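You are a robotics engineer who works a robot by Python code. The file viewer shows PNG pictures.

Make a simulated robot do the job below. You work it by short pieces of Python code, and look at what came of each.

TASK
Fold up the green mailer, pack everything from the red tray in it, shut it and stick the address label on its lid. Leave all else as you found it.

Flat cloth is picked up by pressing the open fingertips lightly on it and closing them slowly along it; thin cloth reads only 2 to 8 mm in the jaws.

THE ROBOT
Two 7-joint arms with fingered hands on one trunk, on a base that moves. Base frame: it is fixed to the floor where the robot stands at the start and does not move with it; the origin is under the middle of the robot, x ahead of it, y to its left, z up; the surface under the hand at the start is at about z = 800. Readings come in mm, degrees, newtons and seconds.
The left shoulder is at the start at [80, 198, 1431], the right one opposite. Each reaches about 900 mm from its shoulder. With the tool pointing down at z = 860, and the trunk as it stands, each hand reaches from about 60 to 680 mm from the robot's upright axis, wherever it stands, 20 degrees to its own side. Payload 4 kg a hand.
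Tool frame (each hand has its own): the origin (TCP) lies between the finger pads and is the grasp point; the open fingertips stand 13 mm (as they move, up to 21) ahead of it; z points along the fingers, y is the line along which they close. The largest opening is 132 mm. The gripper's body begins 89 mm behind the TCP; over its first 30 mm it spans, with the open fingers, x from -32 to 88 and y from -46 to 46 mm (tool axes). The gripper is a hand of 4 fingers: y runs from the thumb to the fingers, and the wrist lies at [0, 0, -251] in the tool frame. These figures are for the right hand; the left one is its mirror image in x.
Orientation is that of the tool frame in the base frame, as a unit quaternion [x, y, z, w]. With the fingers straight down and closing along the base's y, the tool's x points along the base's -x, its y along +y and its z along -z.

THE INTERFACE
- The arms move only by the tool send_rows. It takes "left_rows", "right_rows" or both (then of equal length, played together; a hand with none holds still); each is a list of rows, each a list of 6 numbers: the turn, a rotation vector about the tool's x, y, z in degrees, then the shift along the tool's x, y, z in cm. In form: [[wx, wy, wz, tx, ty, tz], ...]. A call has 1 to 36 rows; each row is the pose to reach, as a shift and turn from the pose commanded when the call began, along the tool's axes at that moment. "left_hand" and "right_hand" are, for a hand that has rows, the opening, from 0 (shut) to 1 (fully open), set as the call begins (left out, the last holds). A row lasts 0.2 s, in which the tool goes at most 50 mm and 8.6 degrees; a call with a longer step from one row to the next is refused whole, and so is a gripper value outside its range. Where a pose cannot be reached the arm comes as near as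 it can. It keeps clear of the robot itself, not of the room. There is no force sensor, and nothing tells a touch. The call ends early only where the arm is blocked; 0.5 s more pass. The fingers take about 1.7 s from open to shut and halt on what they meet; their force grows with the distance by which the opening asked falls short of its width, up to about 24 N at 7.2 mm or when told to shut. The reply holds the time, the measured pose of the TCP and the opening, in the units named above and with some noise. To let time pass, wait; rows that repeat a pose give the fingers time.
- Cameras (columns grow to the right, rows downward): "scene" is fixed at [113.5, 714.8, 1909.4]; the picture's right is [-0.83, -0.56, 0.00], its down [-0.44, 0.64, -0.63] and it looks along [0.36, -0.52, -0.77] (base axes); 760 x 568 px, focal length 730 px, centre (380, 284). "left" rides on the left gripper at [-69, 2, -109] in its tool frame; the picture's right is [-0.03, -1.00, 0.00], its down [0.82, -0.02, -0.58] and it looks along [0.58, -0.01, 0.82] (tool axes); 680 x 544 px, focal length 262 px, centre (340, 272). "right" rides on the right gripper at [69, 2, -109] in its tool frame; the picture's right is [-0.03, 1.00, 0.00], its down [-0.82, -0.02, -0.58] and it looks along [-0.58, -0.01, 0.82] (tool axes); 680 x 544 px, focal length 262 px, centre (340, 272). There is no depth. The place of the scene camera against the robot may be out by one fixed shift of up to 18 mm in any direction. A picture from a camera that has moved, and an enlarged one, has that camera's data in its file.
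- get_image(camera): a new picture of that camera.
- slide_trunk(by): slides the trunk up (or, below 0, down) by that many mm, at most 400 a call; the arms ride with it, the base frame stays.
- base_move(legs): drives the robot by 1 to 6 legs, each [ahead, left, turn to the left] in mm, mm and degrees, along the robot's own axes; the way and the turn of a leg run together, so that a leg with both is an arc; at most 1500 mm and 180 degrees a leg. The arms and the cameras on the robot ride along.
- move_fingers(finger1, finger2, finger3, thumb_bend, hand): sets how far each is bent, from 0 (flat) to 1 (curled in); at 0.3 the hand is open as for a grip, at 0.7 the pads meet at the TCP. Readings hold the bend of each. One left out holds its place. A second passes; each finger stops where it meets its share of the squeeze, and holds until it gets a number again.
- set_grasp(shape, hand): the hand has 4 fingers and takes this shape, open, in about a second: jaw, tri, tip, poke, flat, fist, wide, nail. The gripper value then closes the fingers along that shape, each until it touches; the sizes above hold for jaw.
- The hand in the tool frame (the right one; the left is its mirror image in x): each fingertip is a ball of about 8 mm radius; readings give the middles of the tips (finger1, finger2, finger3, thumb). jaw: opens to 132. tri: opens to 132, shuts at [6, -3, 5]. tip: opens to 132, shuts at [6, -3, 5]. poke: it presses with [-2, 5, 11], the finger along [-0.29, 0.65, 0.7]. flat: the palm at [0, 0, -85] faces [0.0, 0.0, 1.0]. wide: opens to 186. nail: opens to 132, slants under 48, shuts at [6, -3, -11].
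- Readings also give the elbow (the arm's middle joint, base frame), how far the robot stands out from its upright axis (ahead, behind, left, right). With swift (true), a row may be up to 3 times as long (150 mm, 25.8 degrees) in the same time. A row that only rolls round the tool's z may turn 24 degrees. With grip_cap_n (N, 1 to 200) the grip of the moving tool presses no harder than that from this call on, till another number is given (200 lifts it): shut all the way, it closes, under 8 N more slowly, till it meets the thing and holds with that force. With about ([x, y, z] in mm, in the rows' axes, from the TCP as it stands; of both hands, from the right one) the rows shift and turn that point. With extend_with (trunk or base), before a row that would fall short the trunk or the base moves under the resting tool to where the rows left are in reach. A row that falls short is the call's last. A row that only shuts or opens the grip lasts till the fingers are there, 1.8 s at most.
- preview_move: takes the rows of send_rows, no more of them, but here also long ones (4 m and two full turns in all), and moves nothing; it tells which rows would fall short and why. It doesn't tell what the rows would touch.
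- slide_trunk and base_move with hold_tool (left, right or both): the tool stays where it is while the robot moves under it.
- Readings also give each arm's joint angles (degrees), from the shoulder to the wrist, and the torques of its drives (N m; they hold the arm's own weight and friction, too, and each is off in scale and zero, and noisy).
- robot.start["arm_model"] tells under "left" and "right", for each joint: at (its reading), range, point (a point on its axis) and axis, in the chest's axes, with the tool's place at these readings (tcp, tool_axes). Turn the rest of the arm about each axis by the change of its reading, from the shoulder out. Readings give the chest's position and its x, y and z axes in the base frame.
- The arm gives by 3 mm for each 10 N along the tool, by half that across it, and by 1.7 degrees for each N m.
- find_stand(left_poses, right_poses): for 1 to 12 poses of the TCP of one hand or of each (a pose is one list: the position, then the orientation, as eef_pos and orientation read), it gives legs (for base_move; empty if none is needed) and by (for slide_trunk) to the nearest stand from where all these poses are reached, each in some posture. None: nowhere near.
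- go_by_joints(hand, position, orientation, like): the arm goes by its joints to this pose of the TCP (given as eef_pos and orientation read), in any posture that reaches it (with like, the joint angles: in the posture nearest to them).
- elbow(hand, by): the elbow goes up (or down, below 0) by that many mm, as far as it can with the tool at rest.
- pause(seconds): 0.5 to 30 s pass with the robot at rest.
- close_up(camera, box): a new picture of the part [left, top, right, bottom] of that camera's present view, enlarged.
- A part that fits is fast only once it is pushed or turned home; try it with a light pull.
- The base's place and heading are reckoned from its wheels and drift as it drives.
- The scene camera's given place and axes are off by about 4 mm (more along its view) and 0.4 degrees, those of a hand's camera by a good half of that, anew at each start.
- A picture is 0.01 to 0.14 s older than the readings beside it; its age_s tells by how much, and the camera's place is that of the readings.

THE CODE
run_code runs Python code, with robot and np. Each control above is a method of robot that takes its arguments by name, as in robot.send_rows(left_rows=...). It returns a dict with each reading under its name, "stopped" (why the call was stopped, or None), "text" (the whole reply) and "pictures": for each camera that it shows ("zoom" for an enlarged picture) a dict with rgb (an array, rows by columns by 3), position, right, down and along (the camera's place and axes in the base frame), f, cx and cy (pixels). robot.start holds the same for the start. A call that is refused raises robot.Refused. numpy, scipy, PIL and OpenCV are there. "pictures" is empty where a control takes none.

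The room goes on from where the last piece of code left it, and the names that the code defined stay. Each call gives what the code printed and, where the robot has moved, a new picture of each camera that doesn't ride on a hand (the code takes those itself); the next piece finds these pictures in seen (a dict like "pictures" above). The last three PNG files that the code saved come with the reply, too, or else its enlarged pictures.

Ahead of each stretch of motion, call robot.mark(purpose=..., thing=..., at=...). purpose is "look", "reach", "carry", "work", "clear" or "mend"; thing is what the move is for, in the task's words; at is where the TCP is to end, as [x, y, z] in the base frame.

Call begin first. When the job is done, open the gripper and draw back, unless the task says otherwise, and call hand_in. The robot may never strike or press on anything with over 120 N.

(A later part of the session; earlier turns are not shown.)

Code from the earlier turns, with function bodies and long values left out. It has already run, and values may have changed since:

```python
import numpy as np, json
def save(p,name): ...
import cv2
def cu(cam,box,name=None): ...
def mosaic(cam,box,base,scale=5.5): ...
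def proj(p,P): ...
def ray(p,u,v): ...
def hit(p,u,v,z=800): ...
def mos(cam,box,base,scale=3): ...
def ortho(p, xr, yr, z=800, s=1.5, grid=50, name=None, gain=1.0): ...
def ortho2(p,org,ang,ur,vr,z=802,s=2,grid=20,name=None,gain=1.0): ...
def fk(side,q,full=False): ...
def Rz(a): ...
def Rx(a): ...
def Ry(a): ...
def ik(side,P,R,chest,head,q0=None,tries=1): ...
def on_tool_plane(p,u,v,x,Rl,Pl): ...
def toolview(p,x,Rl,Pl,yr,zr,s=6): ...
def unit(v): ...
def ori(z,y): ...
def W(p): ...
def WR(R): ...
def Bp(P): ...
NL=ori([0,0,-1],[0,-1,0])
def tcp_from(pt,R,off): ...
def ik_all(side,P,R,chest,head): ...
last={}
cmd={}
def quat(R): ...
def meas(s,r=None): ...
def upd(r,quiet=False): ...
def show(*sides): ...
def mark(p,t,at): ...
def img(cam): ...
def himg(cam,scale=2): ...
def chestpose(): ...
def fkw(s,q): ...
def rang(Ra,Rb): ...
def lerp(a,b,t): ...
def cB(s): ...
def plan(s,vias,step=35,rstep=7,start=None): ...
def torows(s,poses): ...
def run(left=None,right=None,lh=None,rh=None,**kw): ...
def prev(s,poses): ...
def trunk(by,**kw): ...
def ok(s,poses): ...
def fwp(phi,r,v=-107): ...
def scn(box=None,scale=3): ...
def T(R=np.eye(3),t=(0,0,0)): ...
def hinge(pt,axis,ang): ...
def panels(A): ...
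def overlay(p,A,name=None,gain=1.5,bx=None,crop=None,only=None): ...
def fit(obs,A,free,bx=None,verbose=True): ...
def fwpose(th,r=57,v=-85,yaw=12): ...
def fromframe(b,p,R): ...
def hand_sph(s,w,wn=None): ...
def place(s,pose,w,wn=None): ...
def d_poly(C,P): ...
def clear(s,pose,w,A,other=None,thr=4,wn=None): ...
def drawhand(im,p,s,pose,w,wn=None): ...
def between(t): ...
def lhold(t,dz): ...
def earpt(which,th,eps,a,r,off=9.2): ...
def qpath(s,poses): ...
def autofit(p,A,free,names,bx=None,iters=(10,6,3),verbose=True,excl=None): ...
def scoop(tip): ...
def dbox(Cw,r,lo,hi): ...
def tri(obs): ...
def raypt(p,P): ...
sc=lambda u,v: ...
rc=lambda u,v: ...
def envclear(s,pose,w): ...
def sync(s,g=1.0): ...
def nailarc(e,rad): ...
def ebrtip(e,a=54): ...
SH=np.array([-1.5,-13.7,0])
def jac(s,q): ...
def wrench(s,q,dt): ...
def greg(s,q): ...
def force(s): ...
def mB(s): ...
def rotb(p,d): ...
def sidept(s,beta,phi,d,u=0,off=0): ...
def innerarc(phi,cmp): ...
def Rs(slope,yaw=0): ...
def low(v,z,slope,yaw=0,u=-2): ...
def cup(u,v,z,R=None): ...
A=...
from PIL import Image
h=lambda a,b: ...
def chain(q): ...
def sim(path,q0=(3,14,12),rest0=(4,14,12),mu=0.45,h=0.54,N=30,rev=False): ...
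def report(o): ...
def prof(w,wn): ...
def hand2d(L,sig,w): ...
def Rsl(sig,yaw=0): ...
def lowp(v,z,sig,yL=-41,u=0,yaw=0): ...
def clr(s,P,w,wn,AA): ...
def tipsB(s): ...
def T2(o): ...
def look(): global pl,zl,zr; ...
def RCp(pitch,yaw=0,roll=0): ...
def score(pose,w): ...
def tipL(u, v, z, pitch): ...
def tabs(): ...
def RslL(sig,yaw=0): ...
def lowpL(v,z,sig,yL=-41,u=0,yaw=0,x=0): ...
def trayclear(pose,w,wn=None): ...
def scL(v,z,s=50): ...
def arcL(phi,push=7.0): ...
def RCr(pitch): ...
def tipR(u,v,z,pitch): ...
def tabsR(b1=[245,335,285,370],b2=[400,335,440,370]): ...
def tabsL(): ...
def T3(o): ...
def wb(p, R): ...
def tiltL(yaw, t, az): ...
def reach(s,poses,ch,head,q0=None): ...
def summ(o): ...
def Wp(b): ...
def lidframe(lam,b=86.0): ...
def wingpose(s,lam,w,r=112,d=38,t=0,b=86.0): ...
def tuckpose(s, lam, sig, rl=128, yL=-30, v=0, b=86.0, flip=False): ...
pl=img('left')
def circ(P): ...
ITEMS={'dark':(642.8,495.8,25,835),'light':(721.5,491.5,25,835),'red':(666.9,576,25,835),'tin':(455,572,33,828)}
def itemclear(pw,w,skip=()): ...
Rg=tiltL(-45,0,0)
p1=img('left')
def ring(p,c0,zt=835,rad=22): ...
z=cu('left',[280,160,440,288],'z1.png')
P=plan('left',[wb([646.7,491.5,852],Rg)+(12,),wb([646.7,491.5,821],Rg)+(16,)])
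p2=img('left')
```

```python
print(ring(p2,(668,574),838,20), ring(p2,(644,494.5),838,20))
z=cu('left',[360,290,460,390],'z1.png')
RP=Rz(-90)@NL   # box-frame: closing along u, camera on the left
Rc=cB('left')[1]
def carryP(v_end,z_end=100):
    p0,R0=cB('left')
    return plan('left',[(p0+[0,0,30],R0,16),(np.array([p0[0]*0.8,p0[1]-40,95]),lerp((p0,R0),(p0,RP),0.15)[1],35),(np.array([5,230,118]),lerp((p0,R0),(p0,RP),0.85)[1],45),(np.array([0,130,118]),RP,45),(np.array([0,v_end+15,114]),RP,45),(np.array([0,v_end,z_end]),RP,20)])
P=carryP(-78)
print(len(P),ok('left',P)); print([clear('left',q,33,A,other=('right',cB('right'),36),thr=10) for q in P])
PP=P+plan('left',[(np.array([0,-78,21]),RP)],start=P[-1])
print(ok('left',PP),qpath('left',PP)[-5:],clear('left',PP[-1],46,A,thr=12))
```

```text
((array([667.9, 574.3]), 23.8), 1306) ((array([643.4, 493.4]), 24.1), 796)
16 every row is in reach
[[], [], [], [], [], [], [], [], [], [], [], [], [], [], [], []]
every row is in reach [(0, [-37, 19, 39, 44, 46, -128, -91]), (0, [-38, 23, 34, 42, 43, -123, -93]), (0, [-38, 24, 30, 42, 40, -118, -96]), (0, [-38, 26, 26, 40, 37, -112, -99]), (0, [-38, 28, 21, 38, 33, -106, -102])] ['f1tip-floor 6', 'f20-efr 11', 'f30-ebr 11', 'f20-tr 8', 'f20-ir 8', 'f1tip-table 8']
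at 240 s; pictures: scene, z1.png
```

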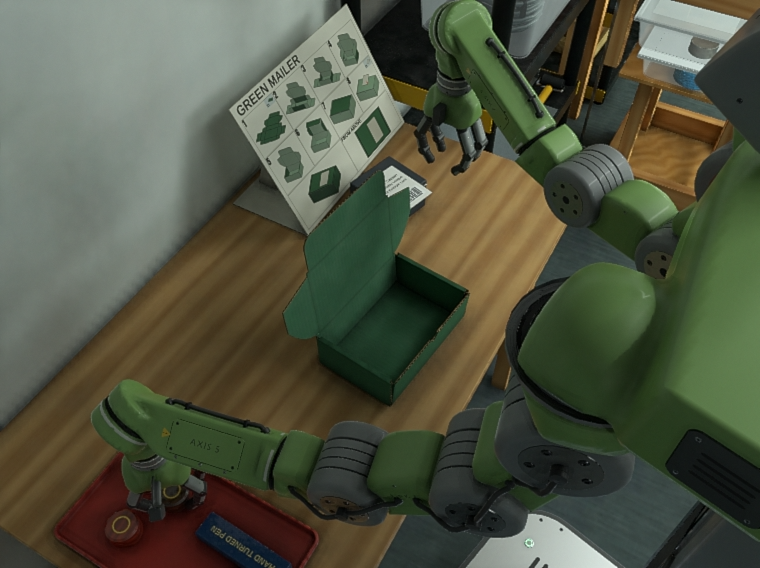

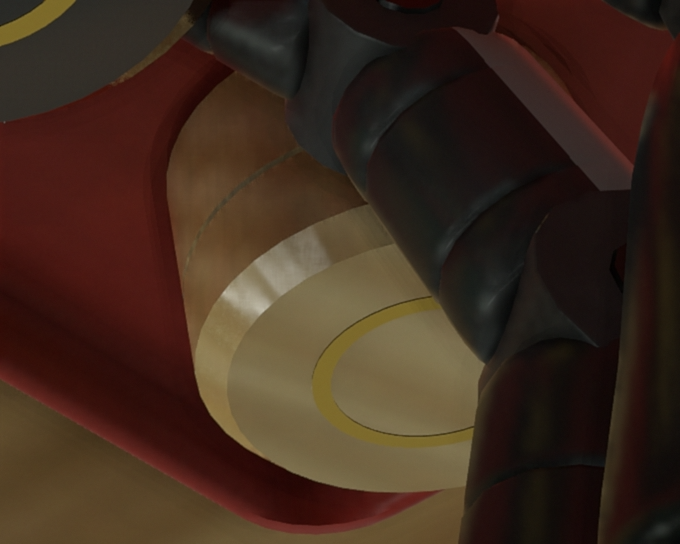

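```python
print(circ([hit(z,*q,838) for q in [(313,385),(330,341),(380,308),(430,296),(330,422),(380,444),(430,447),(470,441)]]))
mark('carry','dark wooden box into the green mailer',W(np.array([0,-78,21.])))
r=run(left=P)
p3=img('left');overlay(p3,A,'l0.png',gain=2.0)
print(last['left_width'])
```

```text
(array([720.7, 491.4]), 26.3)
left joints allow a turn about the tool's z of: [80.0, -270.0]
left B [  2.2 -79.  100. ] w 31.9  err(box) [ 2.2 -1.   0. ] rot [ 0.  -0.3  0.3] q [-38, 22, 37, 41, 42, -123, -93]
31.9
at 245 s; pictures: scene, l0.png
```

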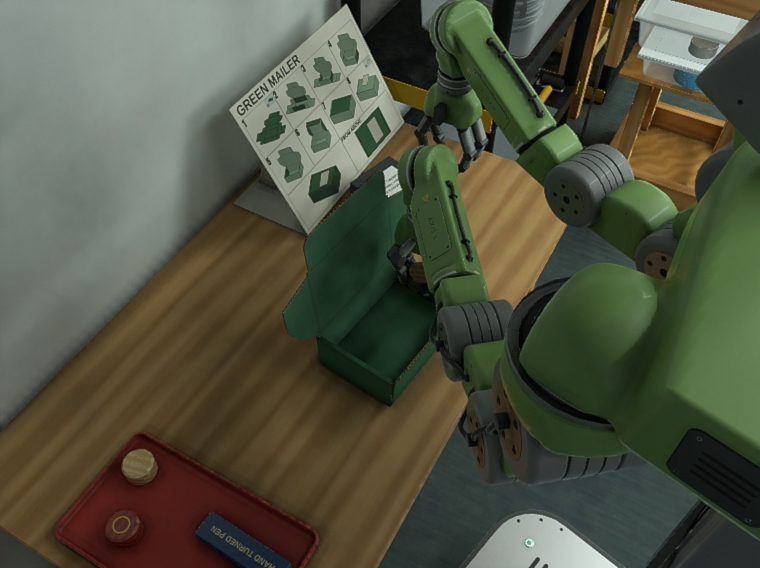

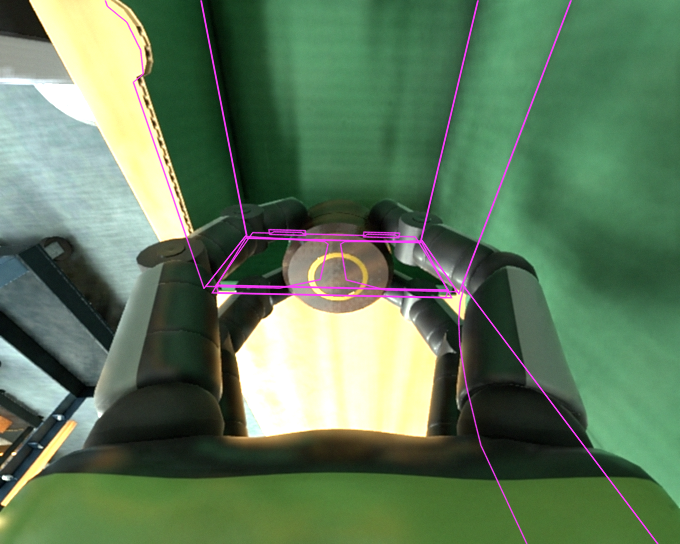

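```python
P=plan('left',[(np.array([0,-76,45]),RP,28),(np.array([0,-76,21.3]),RP,12)])
r=run(left=P)
print(force('left'))
p4=img('left');save(p4,'l0.png')
```

```text
left joints allow a turn about the tool's z of: [70.0, -280.0]
left B [  0.8 -76.3  22. ] w 31.7  err(box) [ 0.8 -0.3  0.7] rot [ 0.2 -0.3  0.3] q [-38, 26, 24, 38, 33, -106, -102]
left pushes with [ 0.5 -1.   1.4] N, moment [0.38 0.12 0.06]
None
at 246 s; pictures: scene, l0.png
```

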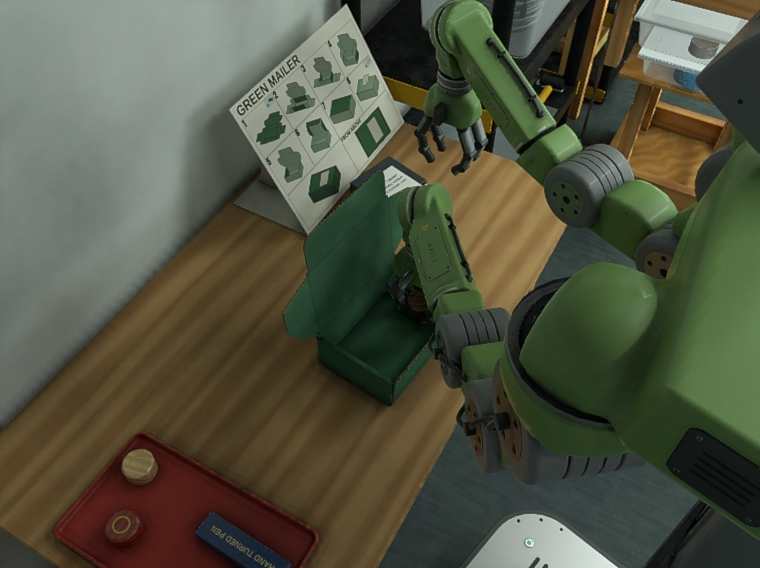

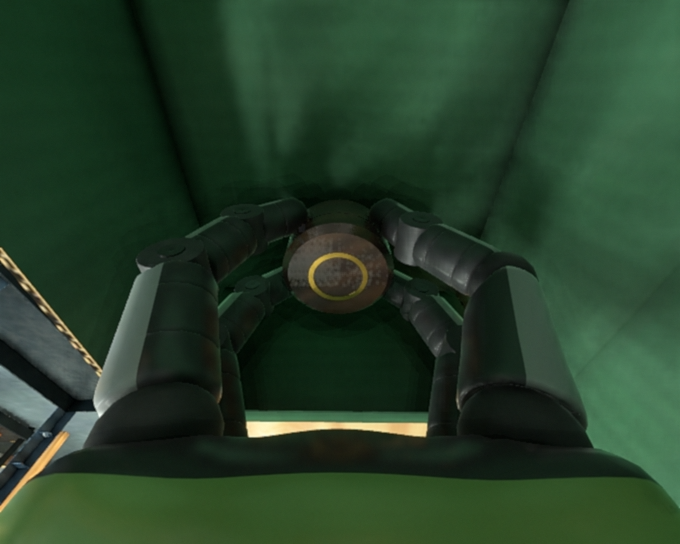

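```python
def topview(p,x0,x1,y0,y1,z,s=4,gain=1.5):
    X,Y=np.meshgrid(np.arange(x1,x0,-1/s),np.arange(y1,y0,-1/s),indexing='ij')
    q=proj(p,np.c_[X.ravel(),Y.ravel(),np.full(X.size,z)])-0.5
    im=cv2.remap(np.ascontiguousarray(p['rgb']),q[:,0].reshape(X.shape).astype(np.float32),q[:,1].reshape(X.shape).astype(np.float32),cv2.INTER_CUBIC)
    im=np.ascontiguousarray(np.clip(im*gain,0,255).astype(np.uint8))
    for x in range(int(np.ceil(x0/20)*20),int(x1),20):
        cv2.line(im,(0,int((x1-x)*s)),(12,int((x1-x)*s)),(255,255,0),1);cv2.putText(im,str(x),(14,int((x1-x)*s)+4),0,0.4,(255,255,0),1)
    for y in range(int(np.ceil(y0/20)*20),int(y1),20):
        cv2.line(im,(int((y1-y)*s),0),(int((y1-y)*s),12),(255,255,0),1);cv2.putText(im,str(y),(int((y1-y)*s)-12,24),0,0.4,(255,255,0),1)
    return im
zs=cu('scene',[40,410,230,562]);zs=dict(zs);zs['position']=zs['position']+SH
Image.fromarray(np.hstack([topview(p1,640,800,420,560,820),topview(zs,640,800,420,560,820)])).save('t.png')
```

```text
at 246 s; pictures: t.png
```

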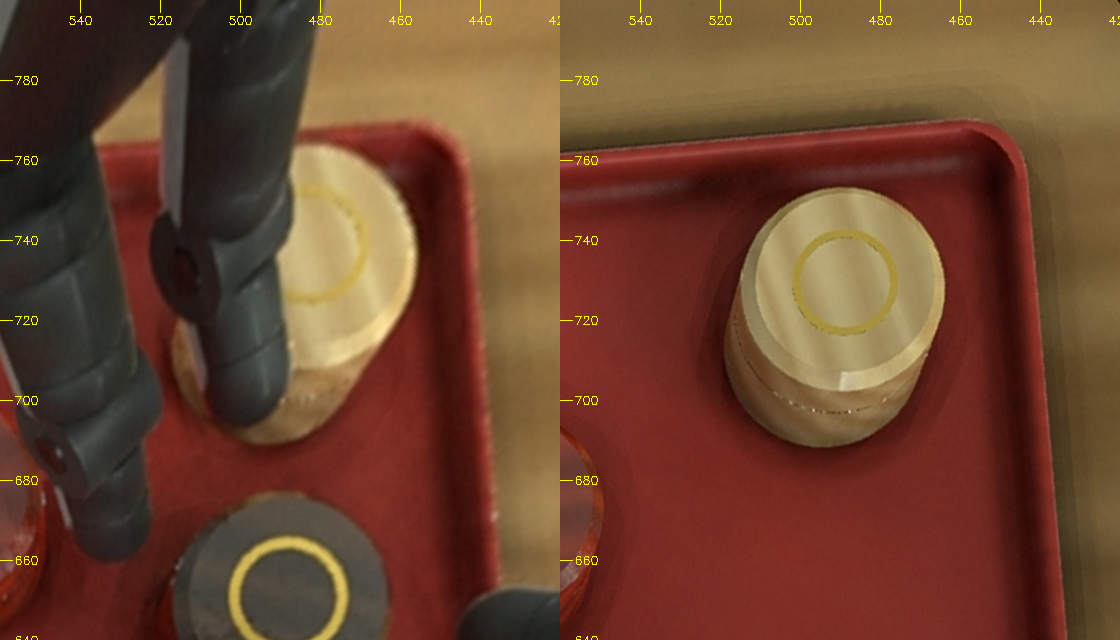

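```python
ITEMS.pop('dark');ITEMS['light']=(720.7,491.4,24.5,838);ITEMS['red']=(668,574.3,24.5,838)
def fetchP(xy,Rw,zh=862):
    p0,R0=cB('left');pe,Re=wb([xy[0],xy[1],zh],Rw);L=lambda t:lerp((p0,R0),(p0,Re),t)[1]
    d=pe-np.array([0,200,0])
    return plan('left',[(p0+[0,0,25],R0,20),(np.array([p0[0],p0[1]+3,88]),R0,35),(np.array([0,p0[1]+35,108]),L(0.03),40),(np.array([0,max(150,p0[1]+60),112]),L(0.3),45),(np.array([0.15*d[0],230,112]),L(0.45),45),(np.array([pe[0]-0.12*d[0],pe[1]-0.12*d[1],95]),L(0.97),45),(pe,Re,25)],rstep=8)
Rg=tiltL(5,0,0)
P=fetchP((723,489),Rg)
print(len(P),ok('left',P),qpath('left',P)[-1],[c for q in P for c in clear('left',q,50,A,thr=6)])
print(itemclear((np.array([720.7,491.4,821]),Rg),48))
```

```text
18 every row is in reach (0, [23, 44, 16, 24, 32, -102, -68]) []
{'light': 4, 'red': 18, 'tin': 189, 'pen': 118}
at 246 s; pictures: scene
```

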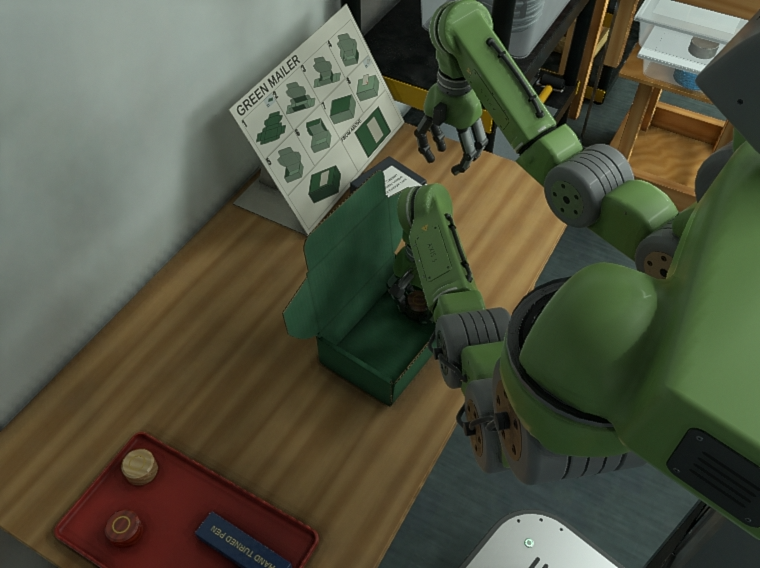

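```python
mark('clear','dark wooden box in the mailer',W(cB('left')[0]))
r=run(left=[cB('left')],lh=49/186)
mark('reach','light wooden box in the red tray',[720.7,491.4,821])
r=run(left=P)
p1=img('left');save(p1,'l0.png')
print(meas('left')[0],cmd['left'][0],last['left_fingertips'])
z=cu('left',[260,180,420,308],'z1.png')
```

```text
left joints allow a turn about the tool's z of: [70.0, -280.0]
left B [  0.8 -76.4  22.4] w 49.8  err(box) [ 0.8 -0.4  1.1] rot [ 0.  -0.3  0.3] q [-38, 26, 24, 38, 33, -106, -102]
left joints allow a turn about the tool's z of: [100.0, -240.0]
left B [175.2 457.3  61.4] w 49.4  err(box) [-1.9  3.1 -0.6] rot [-0.2 -0.   0.2] q [23, 42, 19, 23, 32, -102, -67]
[721.2 492.2 861.4] [723. 489. 862.] [[-18.2, 31.4, 4.9], [18.1, 33.1, 4.7], [17.9, -33.5, 5.0], [-18.7, -31.6, 5.6]]
at 251 s; pictures: scene, l0.png, z1.png
```

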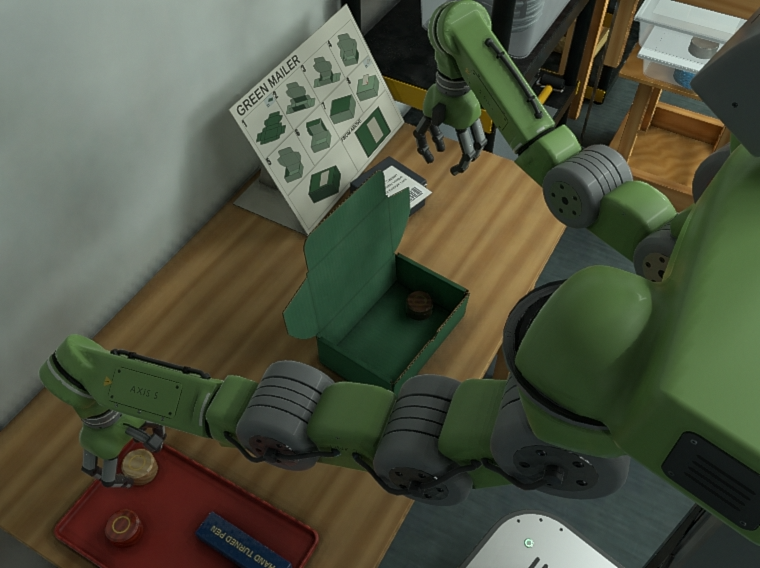

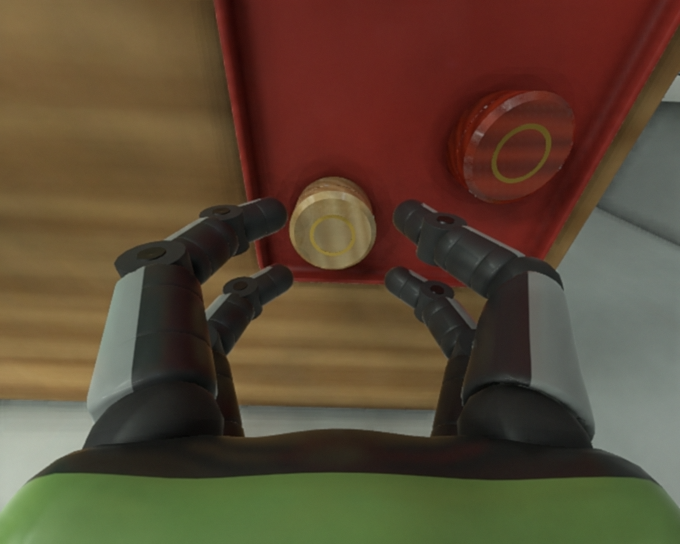

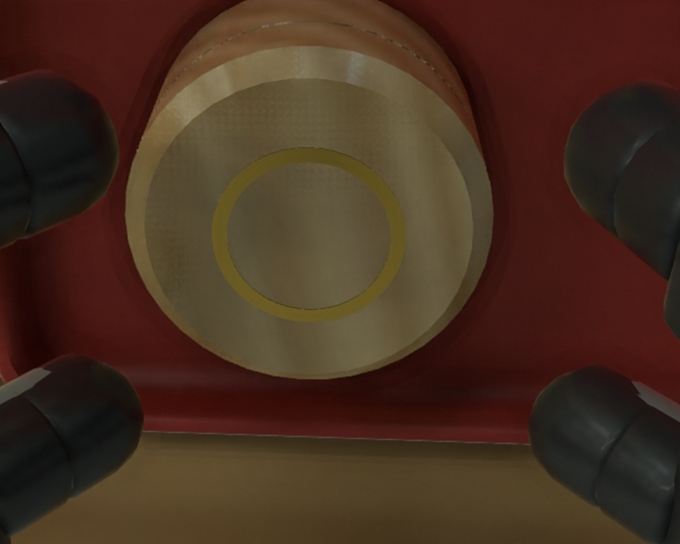

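```python
c_,d_=circ([hit(z,*q,838) for q in [(212,233),(308,146),(405,233),(308,323)]]);print(c_,d_)
print([hit(p1,*q,820).round(1) for q in [(238,150),(250,230),(340,282)]])
off=meas('left')[0]-cmd['left'][0]
tgt=np.r_[c_+[1.2,0.3]-off[:2],821.5];print(tgt)
if np.linalg.norm(c_-[720.7,491.4])<4:
    P=plan('left',[wb(tgt+[0,0,31],Rg)+(12,),wb(tgt,Rg)+(16,)])
    r=run(left=P); print(meas('left')[0],last['left_fingertips']);force('left')
    p2=img('left');save(p2,'l0.png')
```

```text
[722.1 487.8] 26.0
[array([686.4, 433.3, 820. ]), array([733.2, 435.7, 820. ]), array([767.8, 497.2, 820. ])]
[725.1 484.9 821.5]
left joints allow a turn about the tool's z of: [100.0, -240.0]
left B [179.7 453.3  22.2] w 49.4  err(box) [0.3 3.1 0.7] rot [ 0.  -0.3  0.2] q [22, 53, 3, 19, 26, -89, -72]
[725.5 488.  822.2] [[-18.2, 31.4, 4.9], [18.1, 33.1, 4.7], [17.9, -33.5, 5.0], [-18.7, -31.6, 5.6]]
left pushes with [18.8  5.4 -6.3] N, moment [-1.24  4.78  0.07]
at 253 s; pictures: scene, l0.png
```

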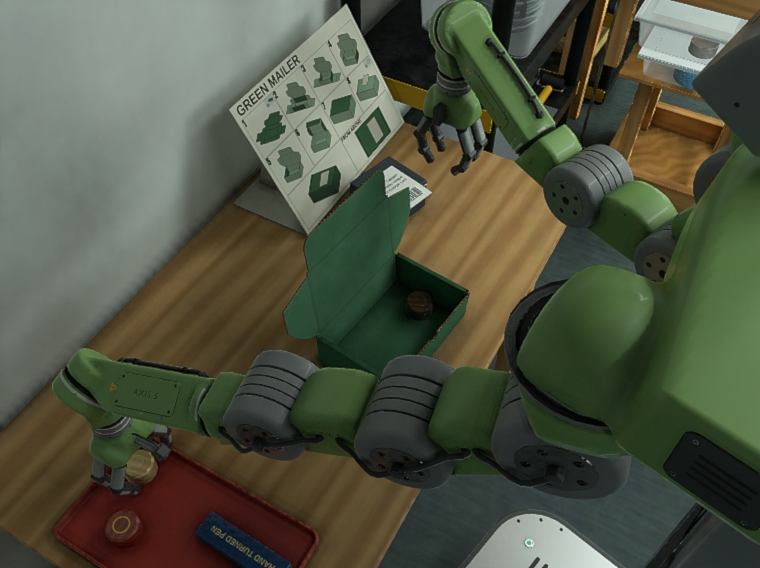

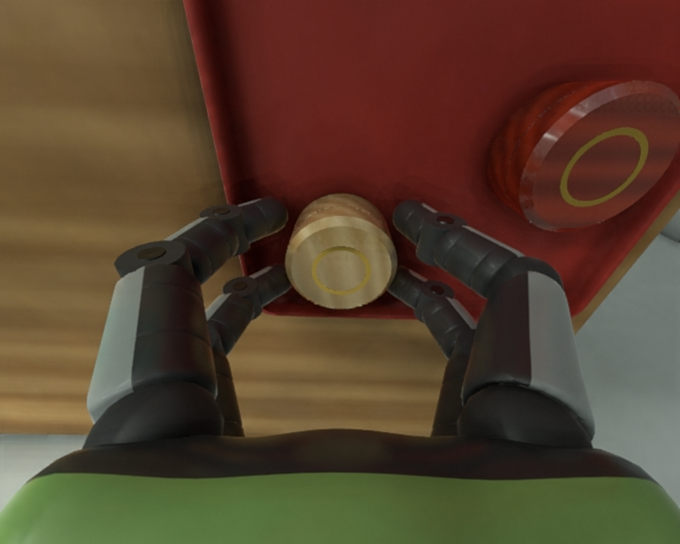

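```python
r=run(left=[cB('left')],lh=0,grip_cap_n=12)
print(last['left_fingertips'],last['left_width'],meas('left')[0])
def carryP(v_end,z_end,u_end=0,Re=RP):
    p0,R0=cB('left');L=lambda t:lerp((p0,R0),(p0,Re),t)[1]
    d=np.array([0,230,0])-p0
    return plan('left',[(p0+[0,0,30],R0,16),(np.array([p0[0]+0.15*d[0],p0[1]+0.15*d[1],95]),L(0.1),35),(np.array([5,230,118]),L(0.7),45),(np.array([u_end,max(130,v_end+30),118]),Re,45),(np.array([u_end,v_end+12,112]),Re,45),(np.array([u_end,v_end,90]),Re,30),(np.array([u_end,v_end,z_end]),Re,25)],rstep=8)
P=carryP(-24.5,66)
print(len(P),ok('left',P),[c for q in P for c in clear('left',q,33,A,thr=8)])
if 27<last['left_width']<42:
    mark('carry','light wooden box into the green mailer',W(np.array([0,-25,21.])))
    r=run(left=P)
    p3=img('left');overlay(p3,A,'l0.png',gain=1.5)
```

```text
left joints allow a turn about the tool's z of: [100.0, -240.0]
left B [179.9 453.4  22. ] w 32.0  err(box) [0.5 3.2 0.5] rot [ 0.  -0.3  0.2] q [22, 53, 4, 19, 26, -89, -72]
[[-17.4, 25.5, 4.9], [18.1, 23.0, 4.3], [18.3, -22.9, 4.6], [-19.3, -21.7, 5.1]] 32.0 [725.7 488.1 822. ]
20 every row is in reach []
left joints allow a turn about the tool's z of: [70.0, -280.0]
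left B [  1.  -23.9  65.6] w 30.4  err(box) [ 1.   0.6 -0.4] rot [ 0.3 -0.4  0.3] q [-34, 12, 39, 47, 41, -122, -98]
at 258 s; pictures: scene, l0.png
```

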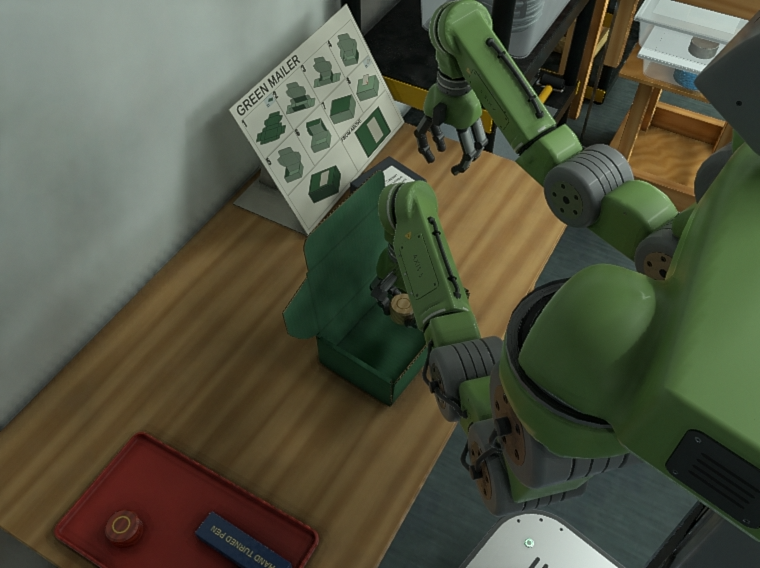

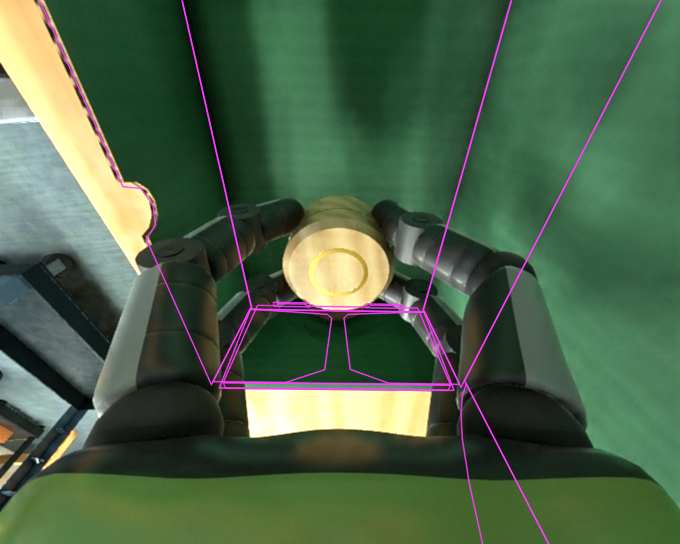

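```python
P=plan('left',[(np.array([0,-24.5,40]),RP,26),(np.array([0,-24.5,21.3]),RP,12)])
r=run(left=P);force('left')
zs=cu('scene',[40,410,250,568]);zs=dict(zs);zs['position']=zs['position']+SH
Image.fromarray(np.hstack([topview(p1,600,780,520,660,820),topview(zs,600,780,520,660,820)])).save('t.png')
print(ring(p1,(668,574),838,20),ring(p2,(668,574),838,20))
```

```text
left joints allow a turn about the tool's z of: [70.0, -280.0]
left B [  2.6 -25.8  21.4] w 30.4  err(box) [ 2.6 -1.3  0.1] rot [ 0.2 -0.3  0.3] q [-33, 14, 32, 45, 36, -112, -103]
left pushes with [-0.2 -0.   1.3] N, moment [ 0.   -0.25  0.  ]
((array([669.2, 571.7]), 23.9), 430) ((array([669.1, 573. ]), 24.1), 1097)
at 260 s; pictures: scene, t.png
```

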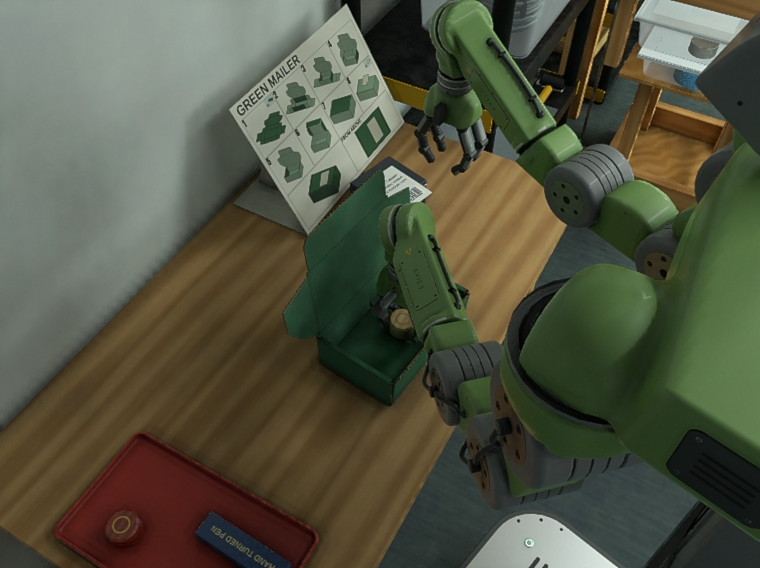

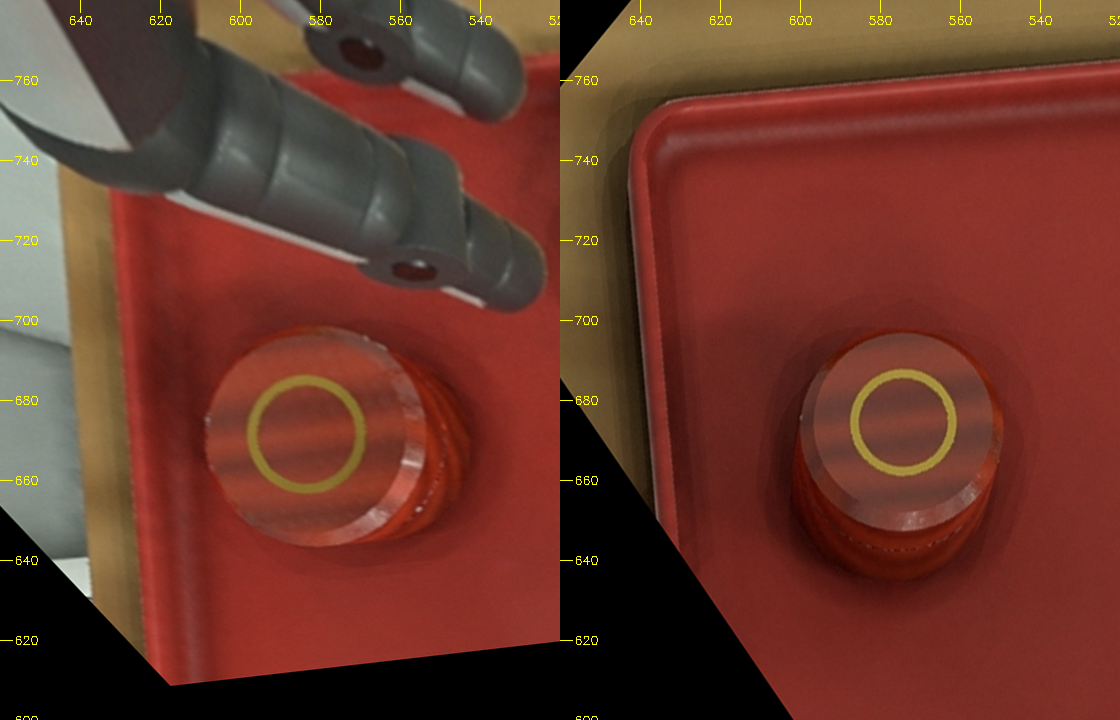

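```python
ITEMS.pop('light')
Rg=tiltL(-55,0,0)
P=fetchP((671,570.5),Rg)
print(len(P),ok('left',P),qpath('left',P)[-1],[c for q in P for c in clear('left',q,50,A,thr=6)])
mark('clear','light wooden box in the mailer',W(cB('left')[0]))
r=run(left=[cB('left')],lh=50/186)
mark('reach','red wooden box in the red tray',[668.5,573.5,821])
r=run(left=P)
p1=img('left');save(p1,'l0.png')
print(meas('left')[0],cmd['left'][0],ring(p1,(668,574),838,20))
```

```text
17 every row is in reach (0, [32, 35, 20, 36, 36, -110, -133]) []
left joints allow a turn about the tool's z of: [70.0, -280.0]
left B [  2.5 -25.8  21.6] w 49.8  err(box) [ 2.5 -1.3  0.3] rot [ 0.2 -0.3  0.3] q [-33, 14, 32, 45, 36, -112, -103]
left joints allow a turn about the tool's z of: [40.0, -310.0]
left B [120.2 533.7  62.4] w 50.5  err(box) [-1.8  0.1  0.4] rot [ 0.1 -0.3  0.1] q [32, 32, 23, 37, 36, -111, -132]
[669.2 570.7 862.4] [671.  570.5 862. ] ((array([669.4, 574.8]), 23.8), 414)
at 265 s; pictures: scene, l0.png
```

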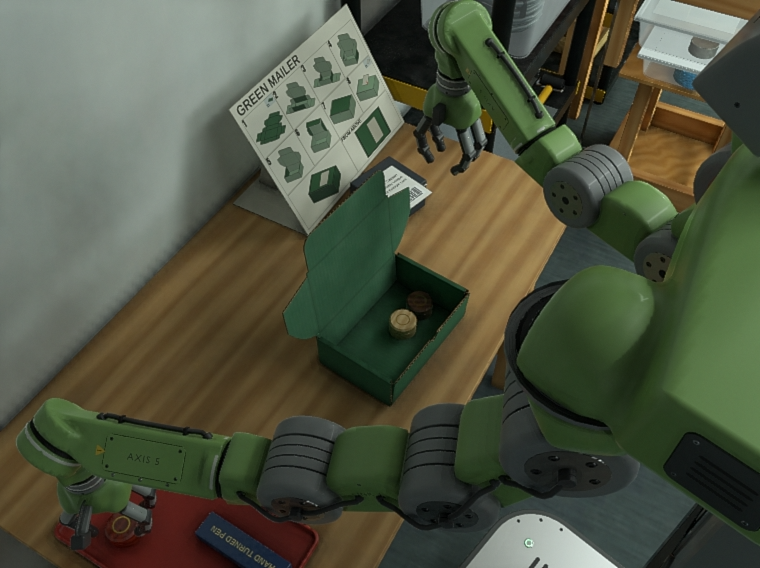

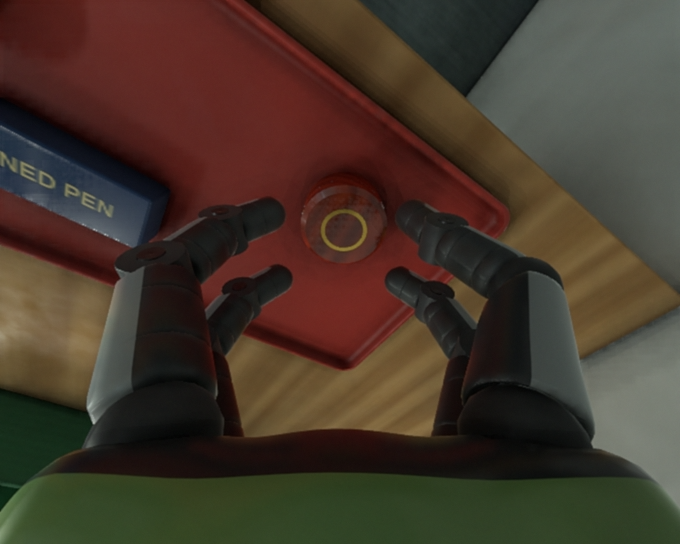

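```python
tgt=np.array([671,574.1,821.3])
P=plan('left',[wb(tgt+[0,0,31],Rg)+(12,),wb(tgt,Rg)+(16,)])
r=run(left=P); print(meas('left')[0],last['left_fingertips'])
r=run(left=[cB('left')],lh=0,grip_cap_n=12)
print(last['left_fingertips'],last['left_width'],meas('left')[0])
zs=cu('scene',[310,250,480,386],'z1.png');zs=dict(zs);zs['position']=zs['position']+SH
overlay(zs,A,'t.png',gain=2)
```

```text
left joints allow a turn about the tool's z of: [30.0, -310.0]
left B [120.  536.9  21.8] w 50.5  err(box) [-1.9 -0.3  0.5] rot [ 0.  -0.3  0.2] q [32, 37, 15, 32, 31, -101, -137]
[669.1 573.9 821.8] [[-18.0, 32.8, 5.0], [17.8, 33.1, 4.8], [17.2, -34.3, 5.9], [-19.3, -33.3, 4.9]]
left joints allow a turn about the tool's z of: [30.0, -310.0]
left B [120.1 536.8  21.5] w 33.0  err(box) [-1.8 -0.4  0.2] rot [ 0.2 -0.5  0.2] q [32, 37, 15, 33, 31, -101, -137]
[[-18.3, 23.3, 5.2], [17.5, 25.2, 4.8], [17.9, -23.6, 3.9], [-18.4, -22.4, 5.0]] 33.0 [669.2 573.8 821.5]
at 268 s; pictures: scene, z1.png, t.png
```

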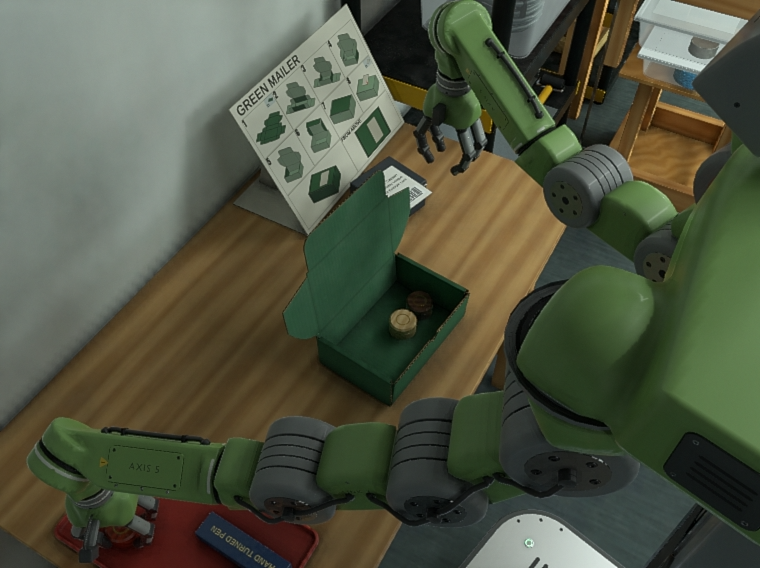

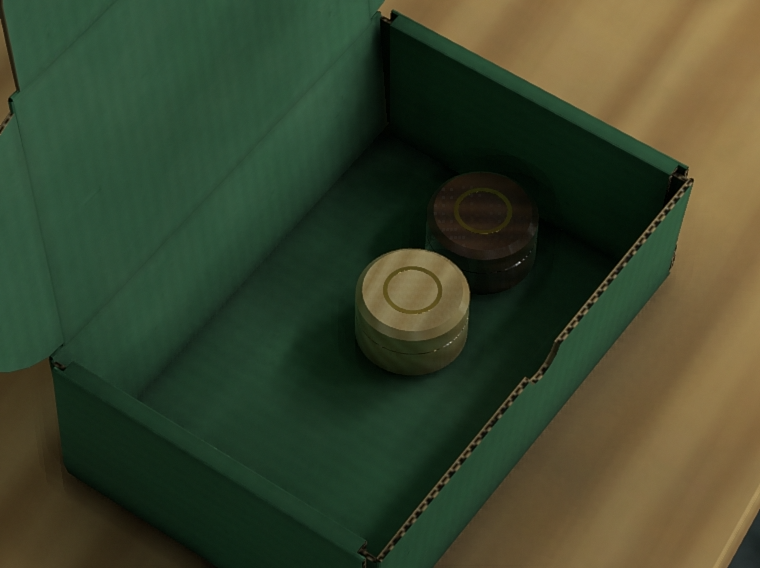

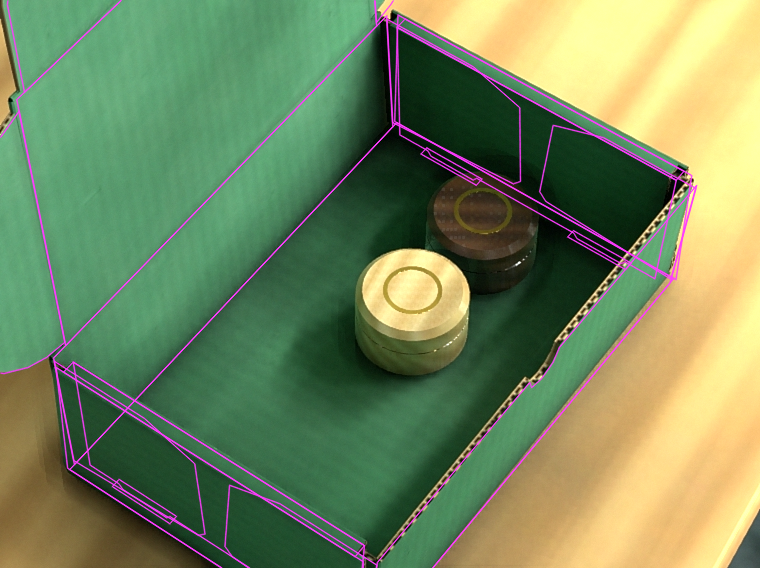

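```python
print(Bp(hit(zs,412,290,837.3)),Bp(hit(zs,483,210,837.3)))
P=carryP(28.5,66)
print(len(P),ok('left',P),[c for q in P for c in clear('left',q,33,A,thr=8)])
mark('carry','red wooden box into the green mailer',W(np.array([0,27.5,21.])))
r=run(left=P)
p3=img('left');overlay(p3,A,'l0.png',gain=1.2)
```

```text
[ -0.45758053 -23.09815415  37.3       ] [ -0.16800515 -78.29734661  37.3       ]
17 every row is in reach []
left joints allow a turn about the tool's z of: [70.0, -280.0]
left B [ 1.7 28.6 65.7] w 32.6  err(box) [ 1.7  0.1 -0.3] rot [ 0.  -0.2  0.5] q [-28, 2, 48, 50, 43, -124, -102]
at 272 s; pictures: scene, l0.png
```

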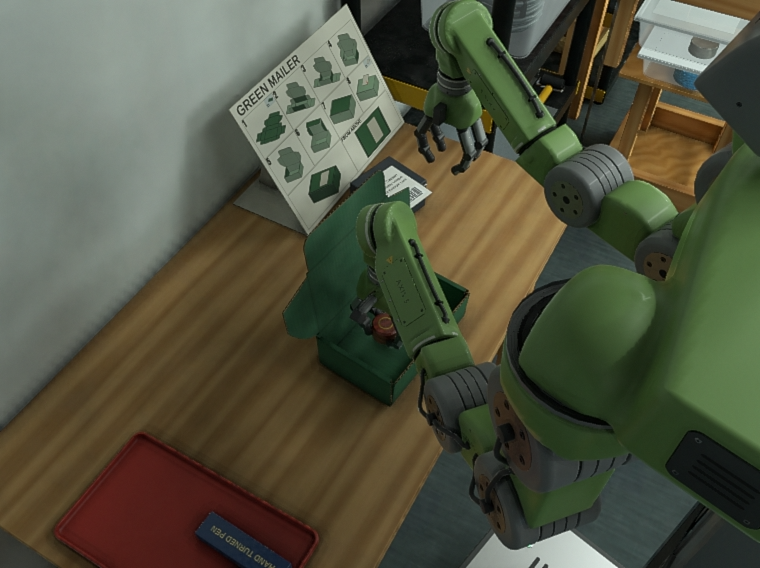

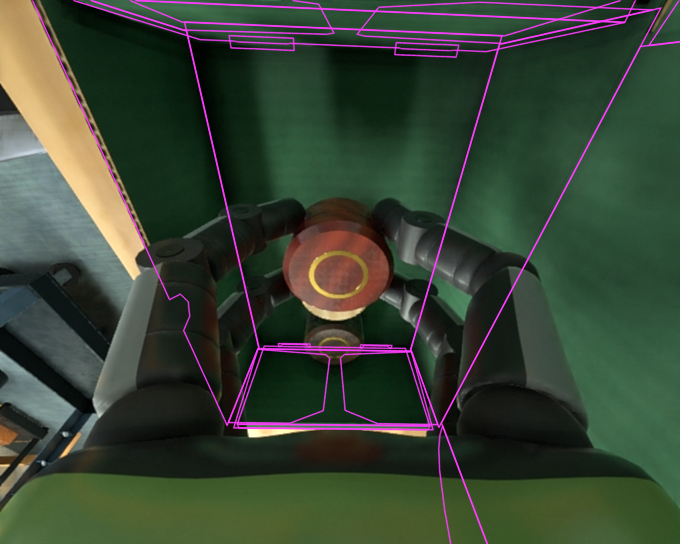

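```python
P=plan('left',[(np.array([0,29.5,40]),RP,26),(np.array([0,29.5,21.2]),RP,12)])
r=run(left=P);force('left')
ITEMS.pop('red')
for yaw in (-60,-70,-80,-87):
    Rg=tiltL(yaw,0,0)
    P=fetchP((464,562.5),Rg,862);PP=P+[wb([464,562.5,818],Rg)]
    print(yaw,len(P),ok('left',PP),qpath('left',PP)[-2:],itemclear((np.array([464,562.5,818]),Rg),46))
```

```text
left joints allow a turn about the tool's z of: [70.0, -290.0]
left B [ 2.2 29.7 20.5] w 33.1  err(box) [ 2.2  0.2 -0.7] rot [ 0.  -0.2  0.5] q [-28, 4, 41, 49, 38, -115, -107]
left pushes with [0.  0.6 0.6] N, moment [-0.13 -0.19 -0.01]
-60 15 every row is in reach [(0, [44, -18, 52, 71, 49, -132, -136]), (0, [44, -16, 45, 70, 42, -123, -143])] {'tin': 5, 'pen': 5}
-70 15 every row is in reach [(0, [44, -18, 50, 73, 49, -133, -146]), (0, [44, -15, 43, 72, 43, -123, -152])] {'tin': 5, 'pen': 10}
-80 15 every row is in reach [(0, [44, -17, 48, 75, 50, -134, -155]), (0, [44, -14, 41, 73, 43, -124, -162])] {'tin': 5, 'pen': 15}
-87 15 every row is in reach [(0, [44, -16, 47, 76, 50, -135, -162]), (0, [44, -13, 39, 74, 44, -125, -168])] {'tin': 5, 'pen': 20}
at 273 s; pictures: scene
```

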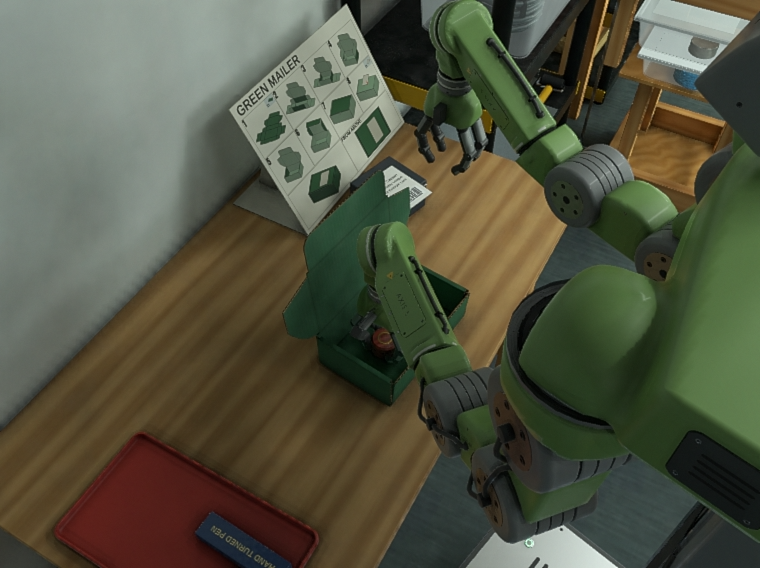

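```python
Rg=tiltL(-80,0,0)
P=fetchP((465,561),Rg,878)
print([c for q in P for c in clear('left',q,50,A,thr=6)])
mark('clear','red wooden box in the mailer',W(cB('left')[0]))
r=run(left=[cB('left')],lh=48/186)
mark('reach','wax tin in the red tray',[464,562.5,818])
r=run(left=P)
p1=img('left');save(p1,'l0.png')
print(meas('left')[0],cmd['left'][0])
z=cu('left',[260,140,420,268],'z1.png')
```

```text
[]
left joints allow a turn about the tool's z of: [70.0, -290.0]
left B [ 1.4 30.2 20.4] w 48.5  err(box) [ 1.4  0.7 -0.8] rot [ 0.  -0.2  0.5] q [-28, 4, 41, 49, 38, -114, -107]
left joints allow a turn about the tool's z of: [30.0, -340.0]
left B [-84.4 515.9  78.8] w 48.5  err(box) [-0.9 -0.1  0.8] rot [ 0.1 -0.4  0.2] q [43, -20, 54, 74, 52, -138, -152]
[464.1 560.9 878.8] [465. 561. 878.]
at 279 s; pictures: scene, l0.png, z1.png
```

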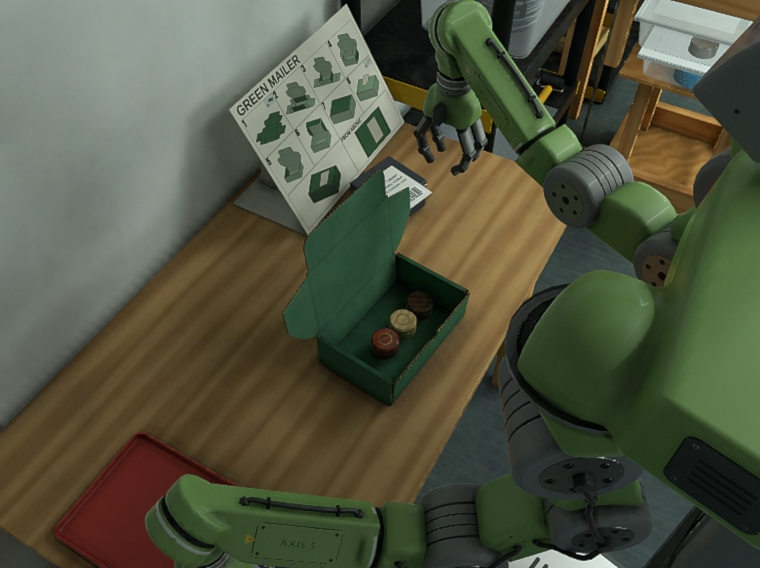

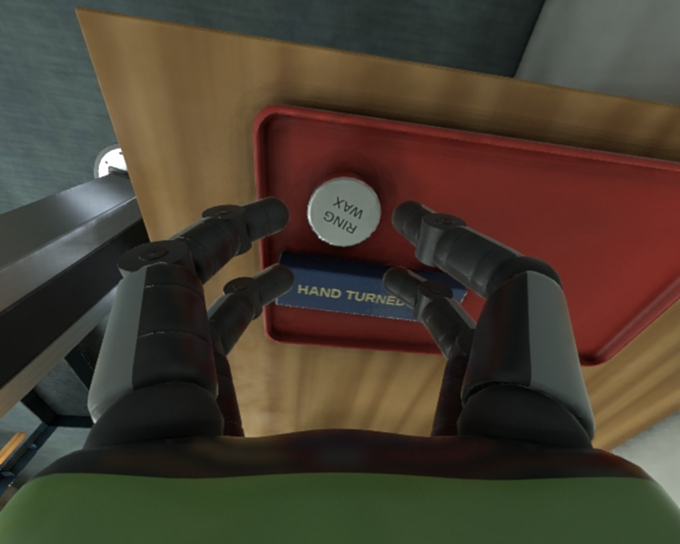

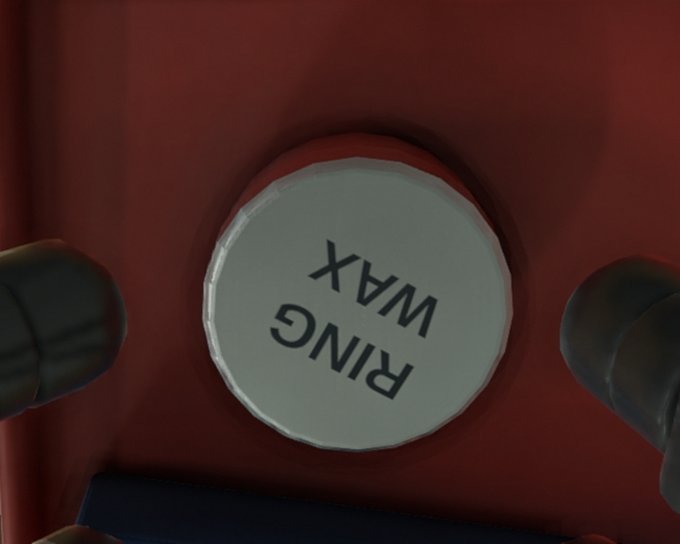

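```python
top=[(204,305),(215,240),(270,181),(357,157),(440,180),(497,238),(513,305),(490,385),(425,438),(355,451),(280,433),(222,375)]
for zt in (814,817,820,823,826): print(zt,circ([hit(z,*q,zt) for q in top]))
print(circ([hit(z,*q,803.5) for q in [(235,205),(255,175),(300,145),(357,131),(410,142),(455,172),(485,208)]]))
Image.fromarray(np.hstack([topview(p1,390,600,400,640,824,3),topview(pl,390,600,400,640,824,3)])).save('t.png')
```

```text
814 (array([466.4, 558.7]), 51.4)
817 (array([466. , 559.9]), 50.5)
820 (array([465.7, 561.2]), 49.6)
823 (array([465.4, 562.4]), 48.7)
826 (array([465.1, 563.6]), 47.8)
(array([465.9, 561.4]), 47.8)
at 279 s; pictures: t.png
```

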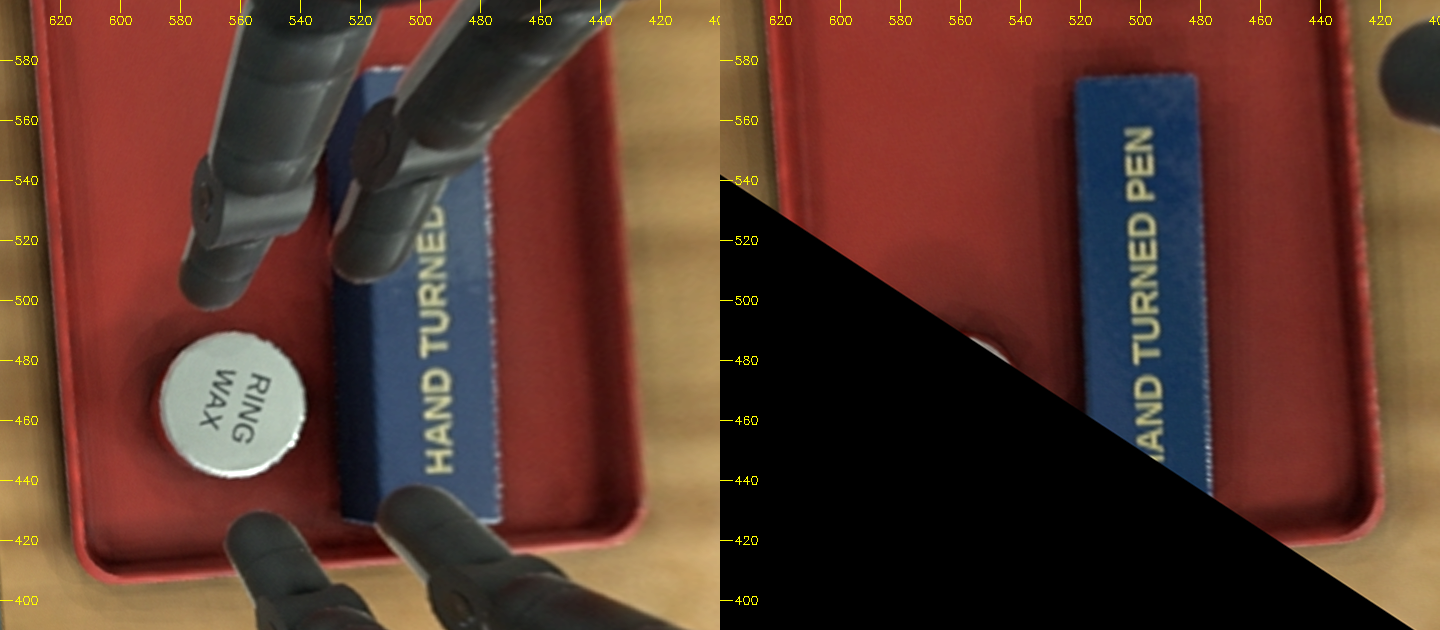

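```python
tgt=np.array([466.7,561.3,818.0]);Rg=tiltL(-82,0,0)
P=plan('left',[wb(tgt+[0,0,22],Rg)+(25,),wb(tgt,Rg)+(12,)])
r=run(left=P); print(meas('left')[0],last['left_fingertips']);force('left')
p2=img('left');save(p2,'l0.png')
zs=cu('scene',[310,250,480,386],'z1.png');zs=dict(zs);zs['position']=zs['position']+SH
```

```text
left joints allow a turn about the tool's z of: [10.0, -350.0]
left B [-84.3 514.9  18.4] w 48.4  err(box) [-2.5 -1.5  0.4] rot [ 0.  -0.2  0.4] q [43, -15, 43, 73, 44, -125, -163]
[464.1 559.9 818.4] [[-18.2, 31.9, 5.0], [17.9, 32.8, 5.4], [17.3, -31.3, 4.7], [-19.3, -32.1, 5.0]]
left pushes with [ 2.5  3.2 -6.7] N, moment [-0.37  0.37 -0.02]
at 280 s; pictures: scene, l0.png, z1.png
```

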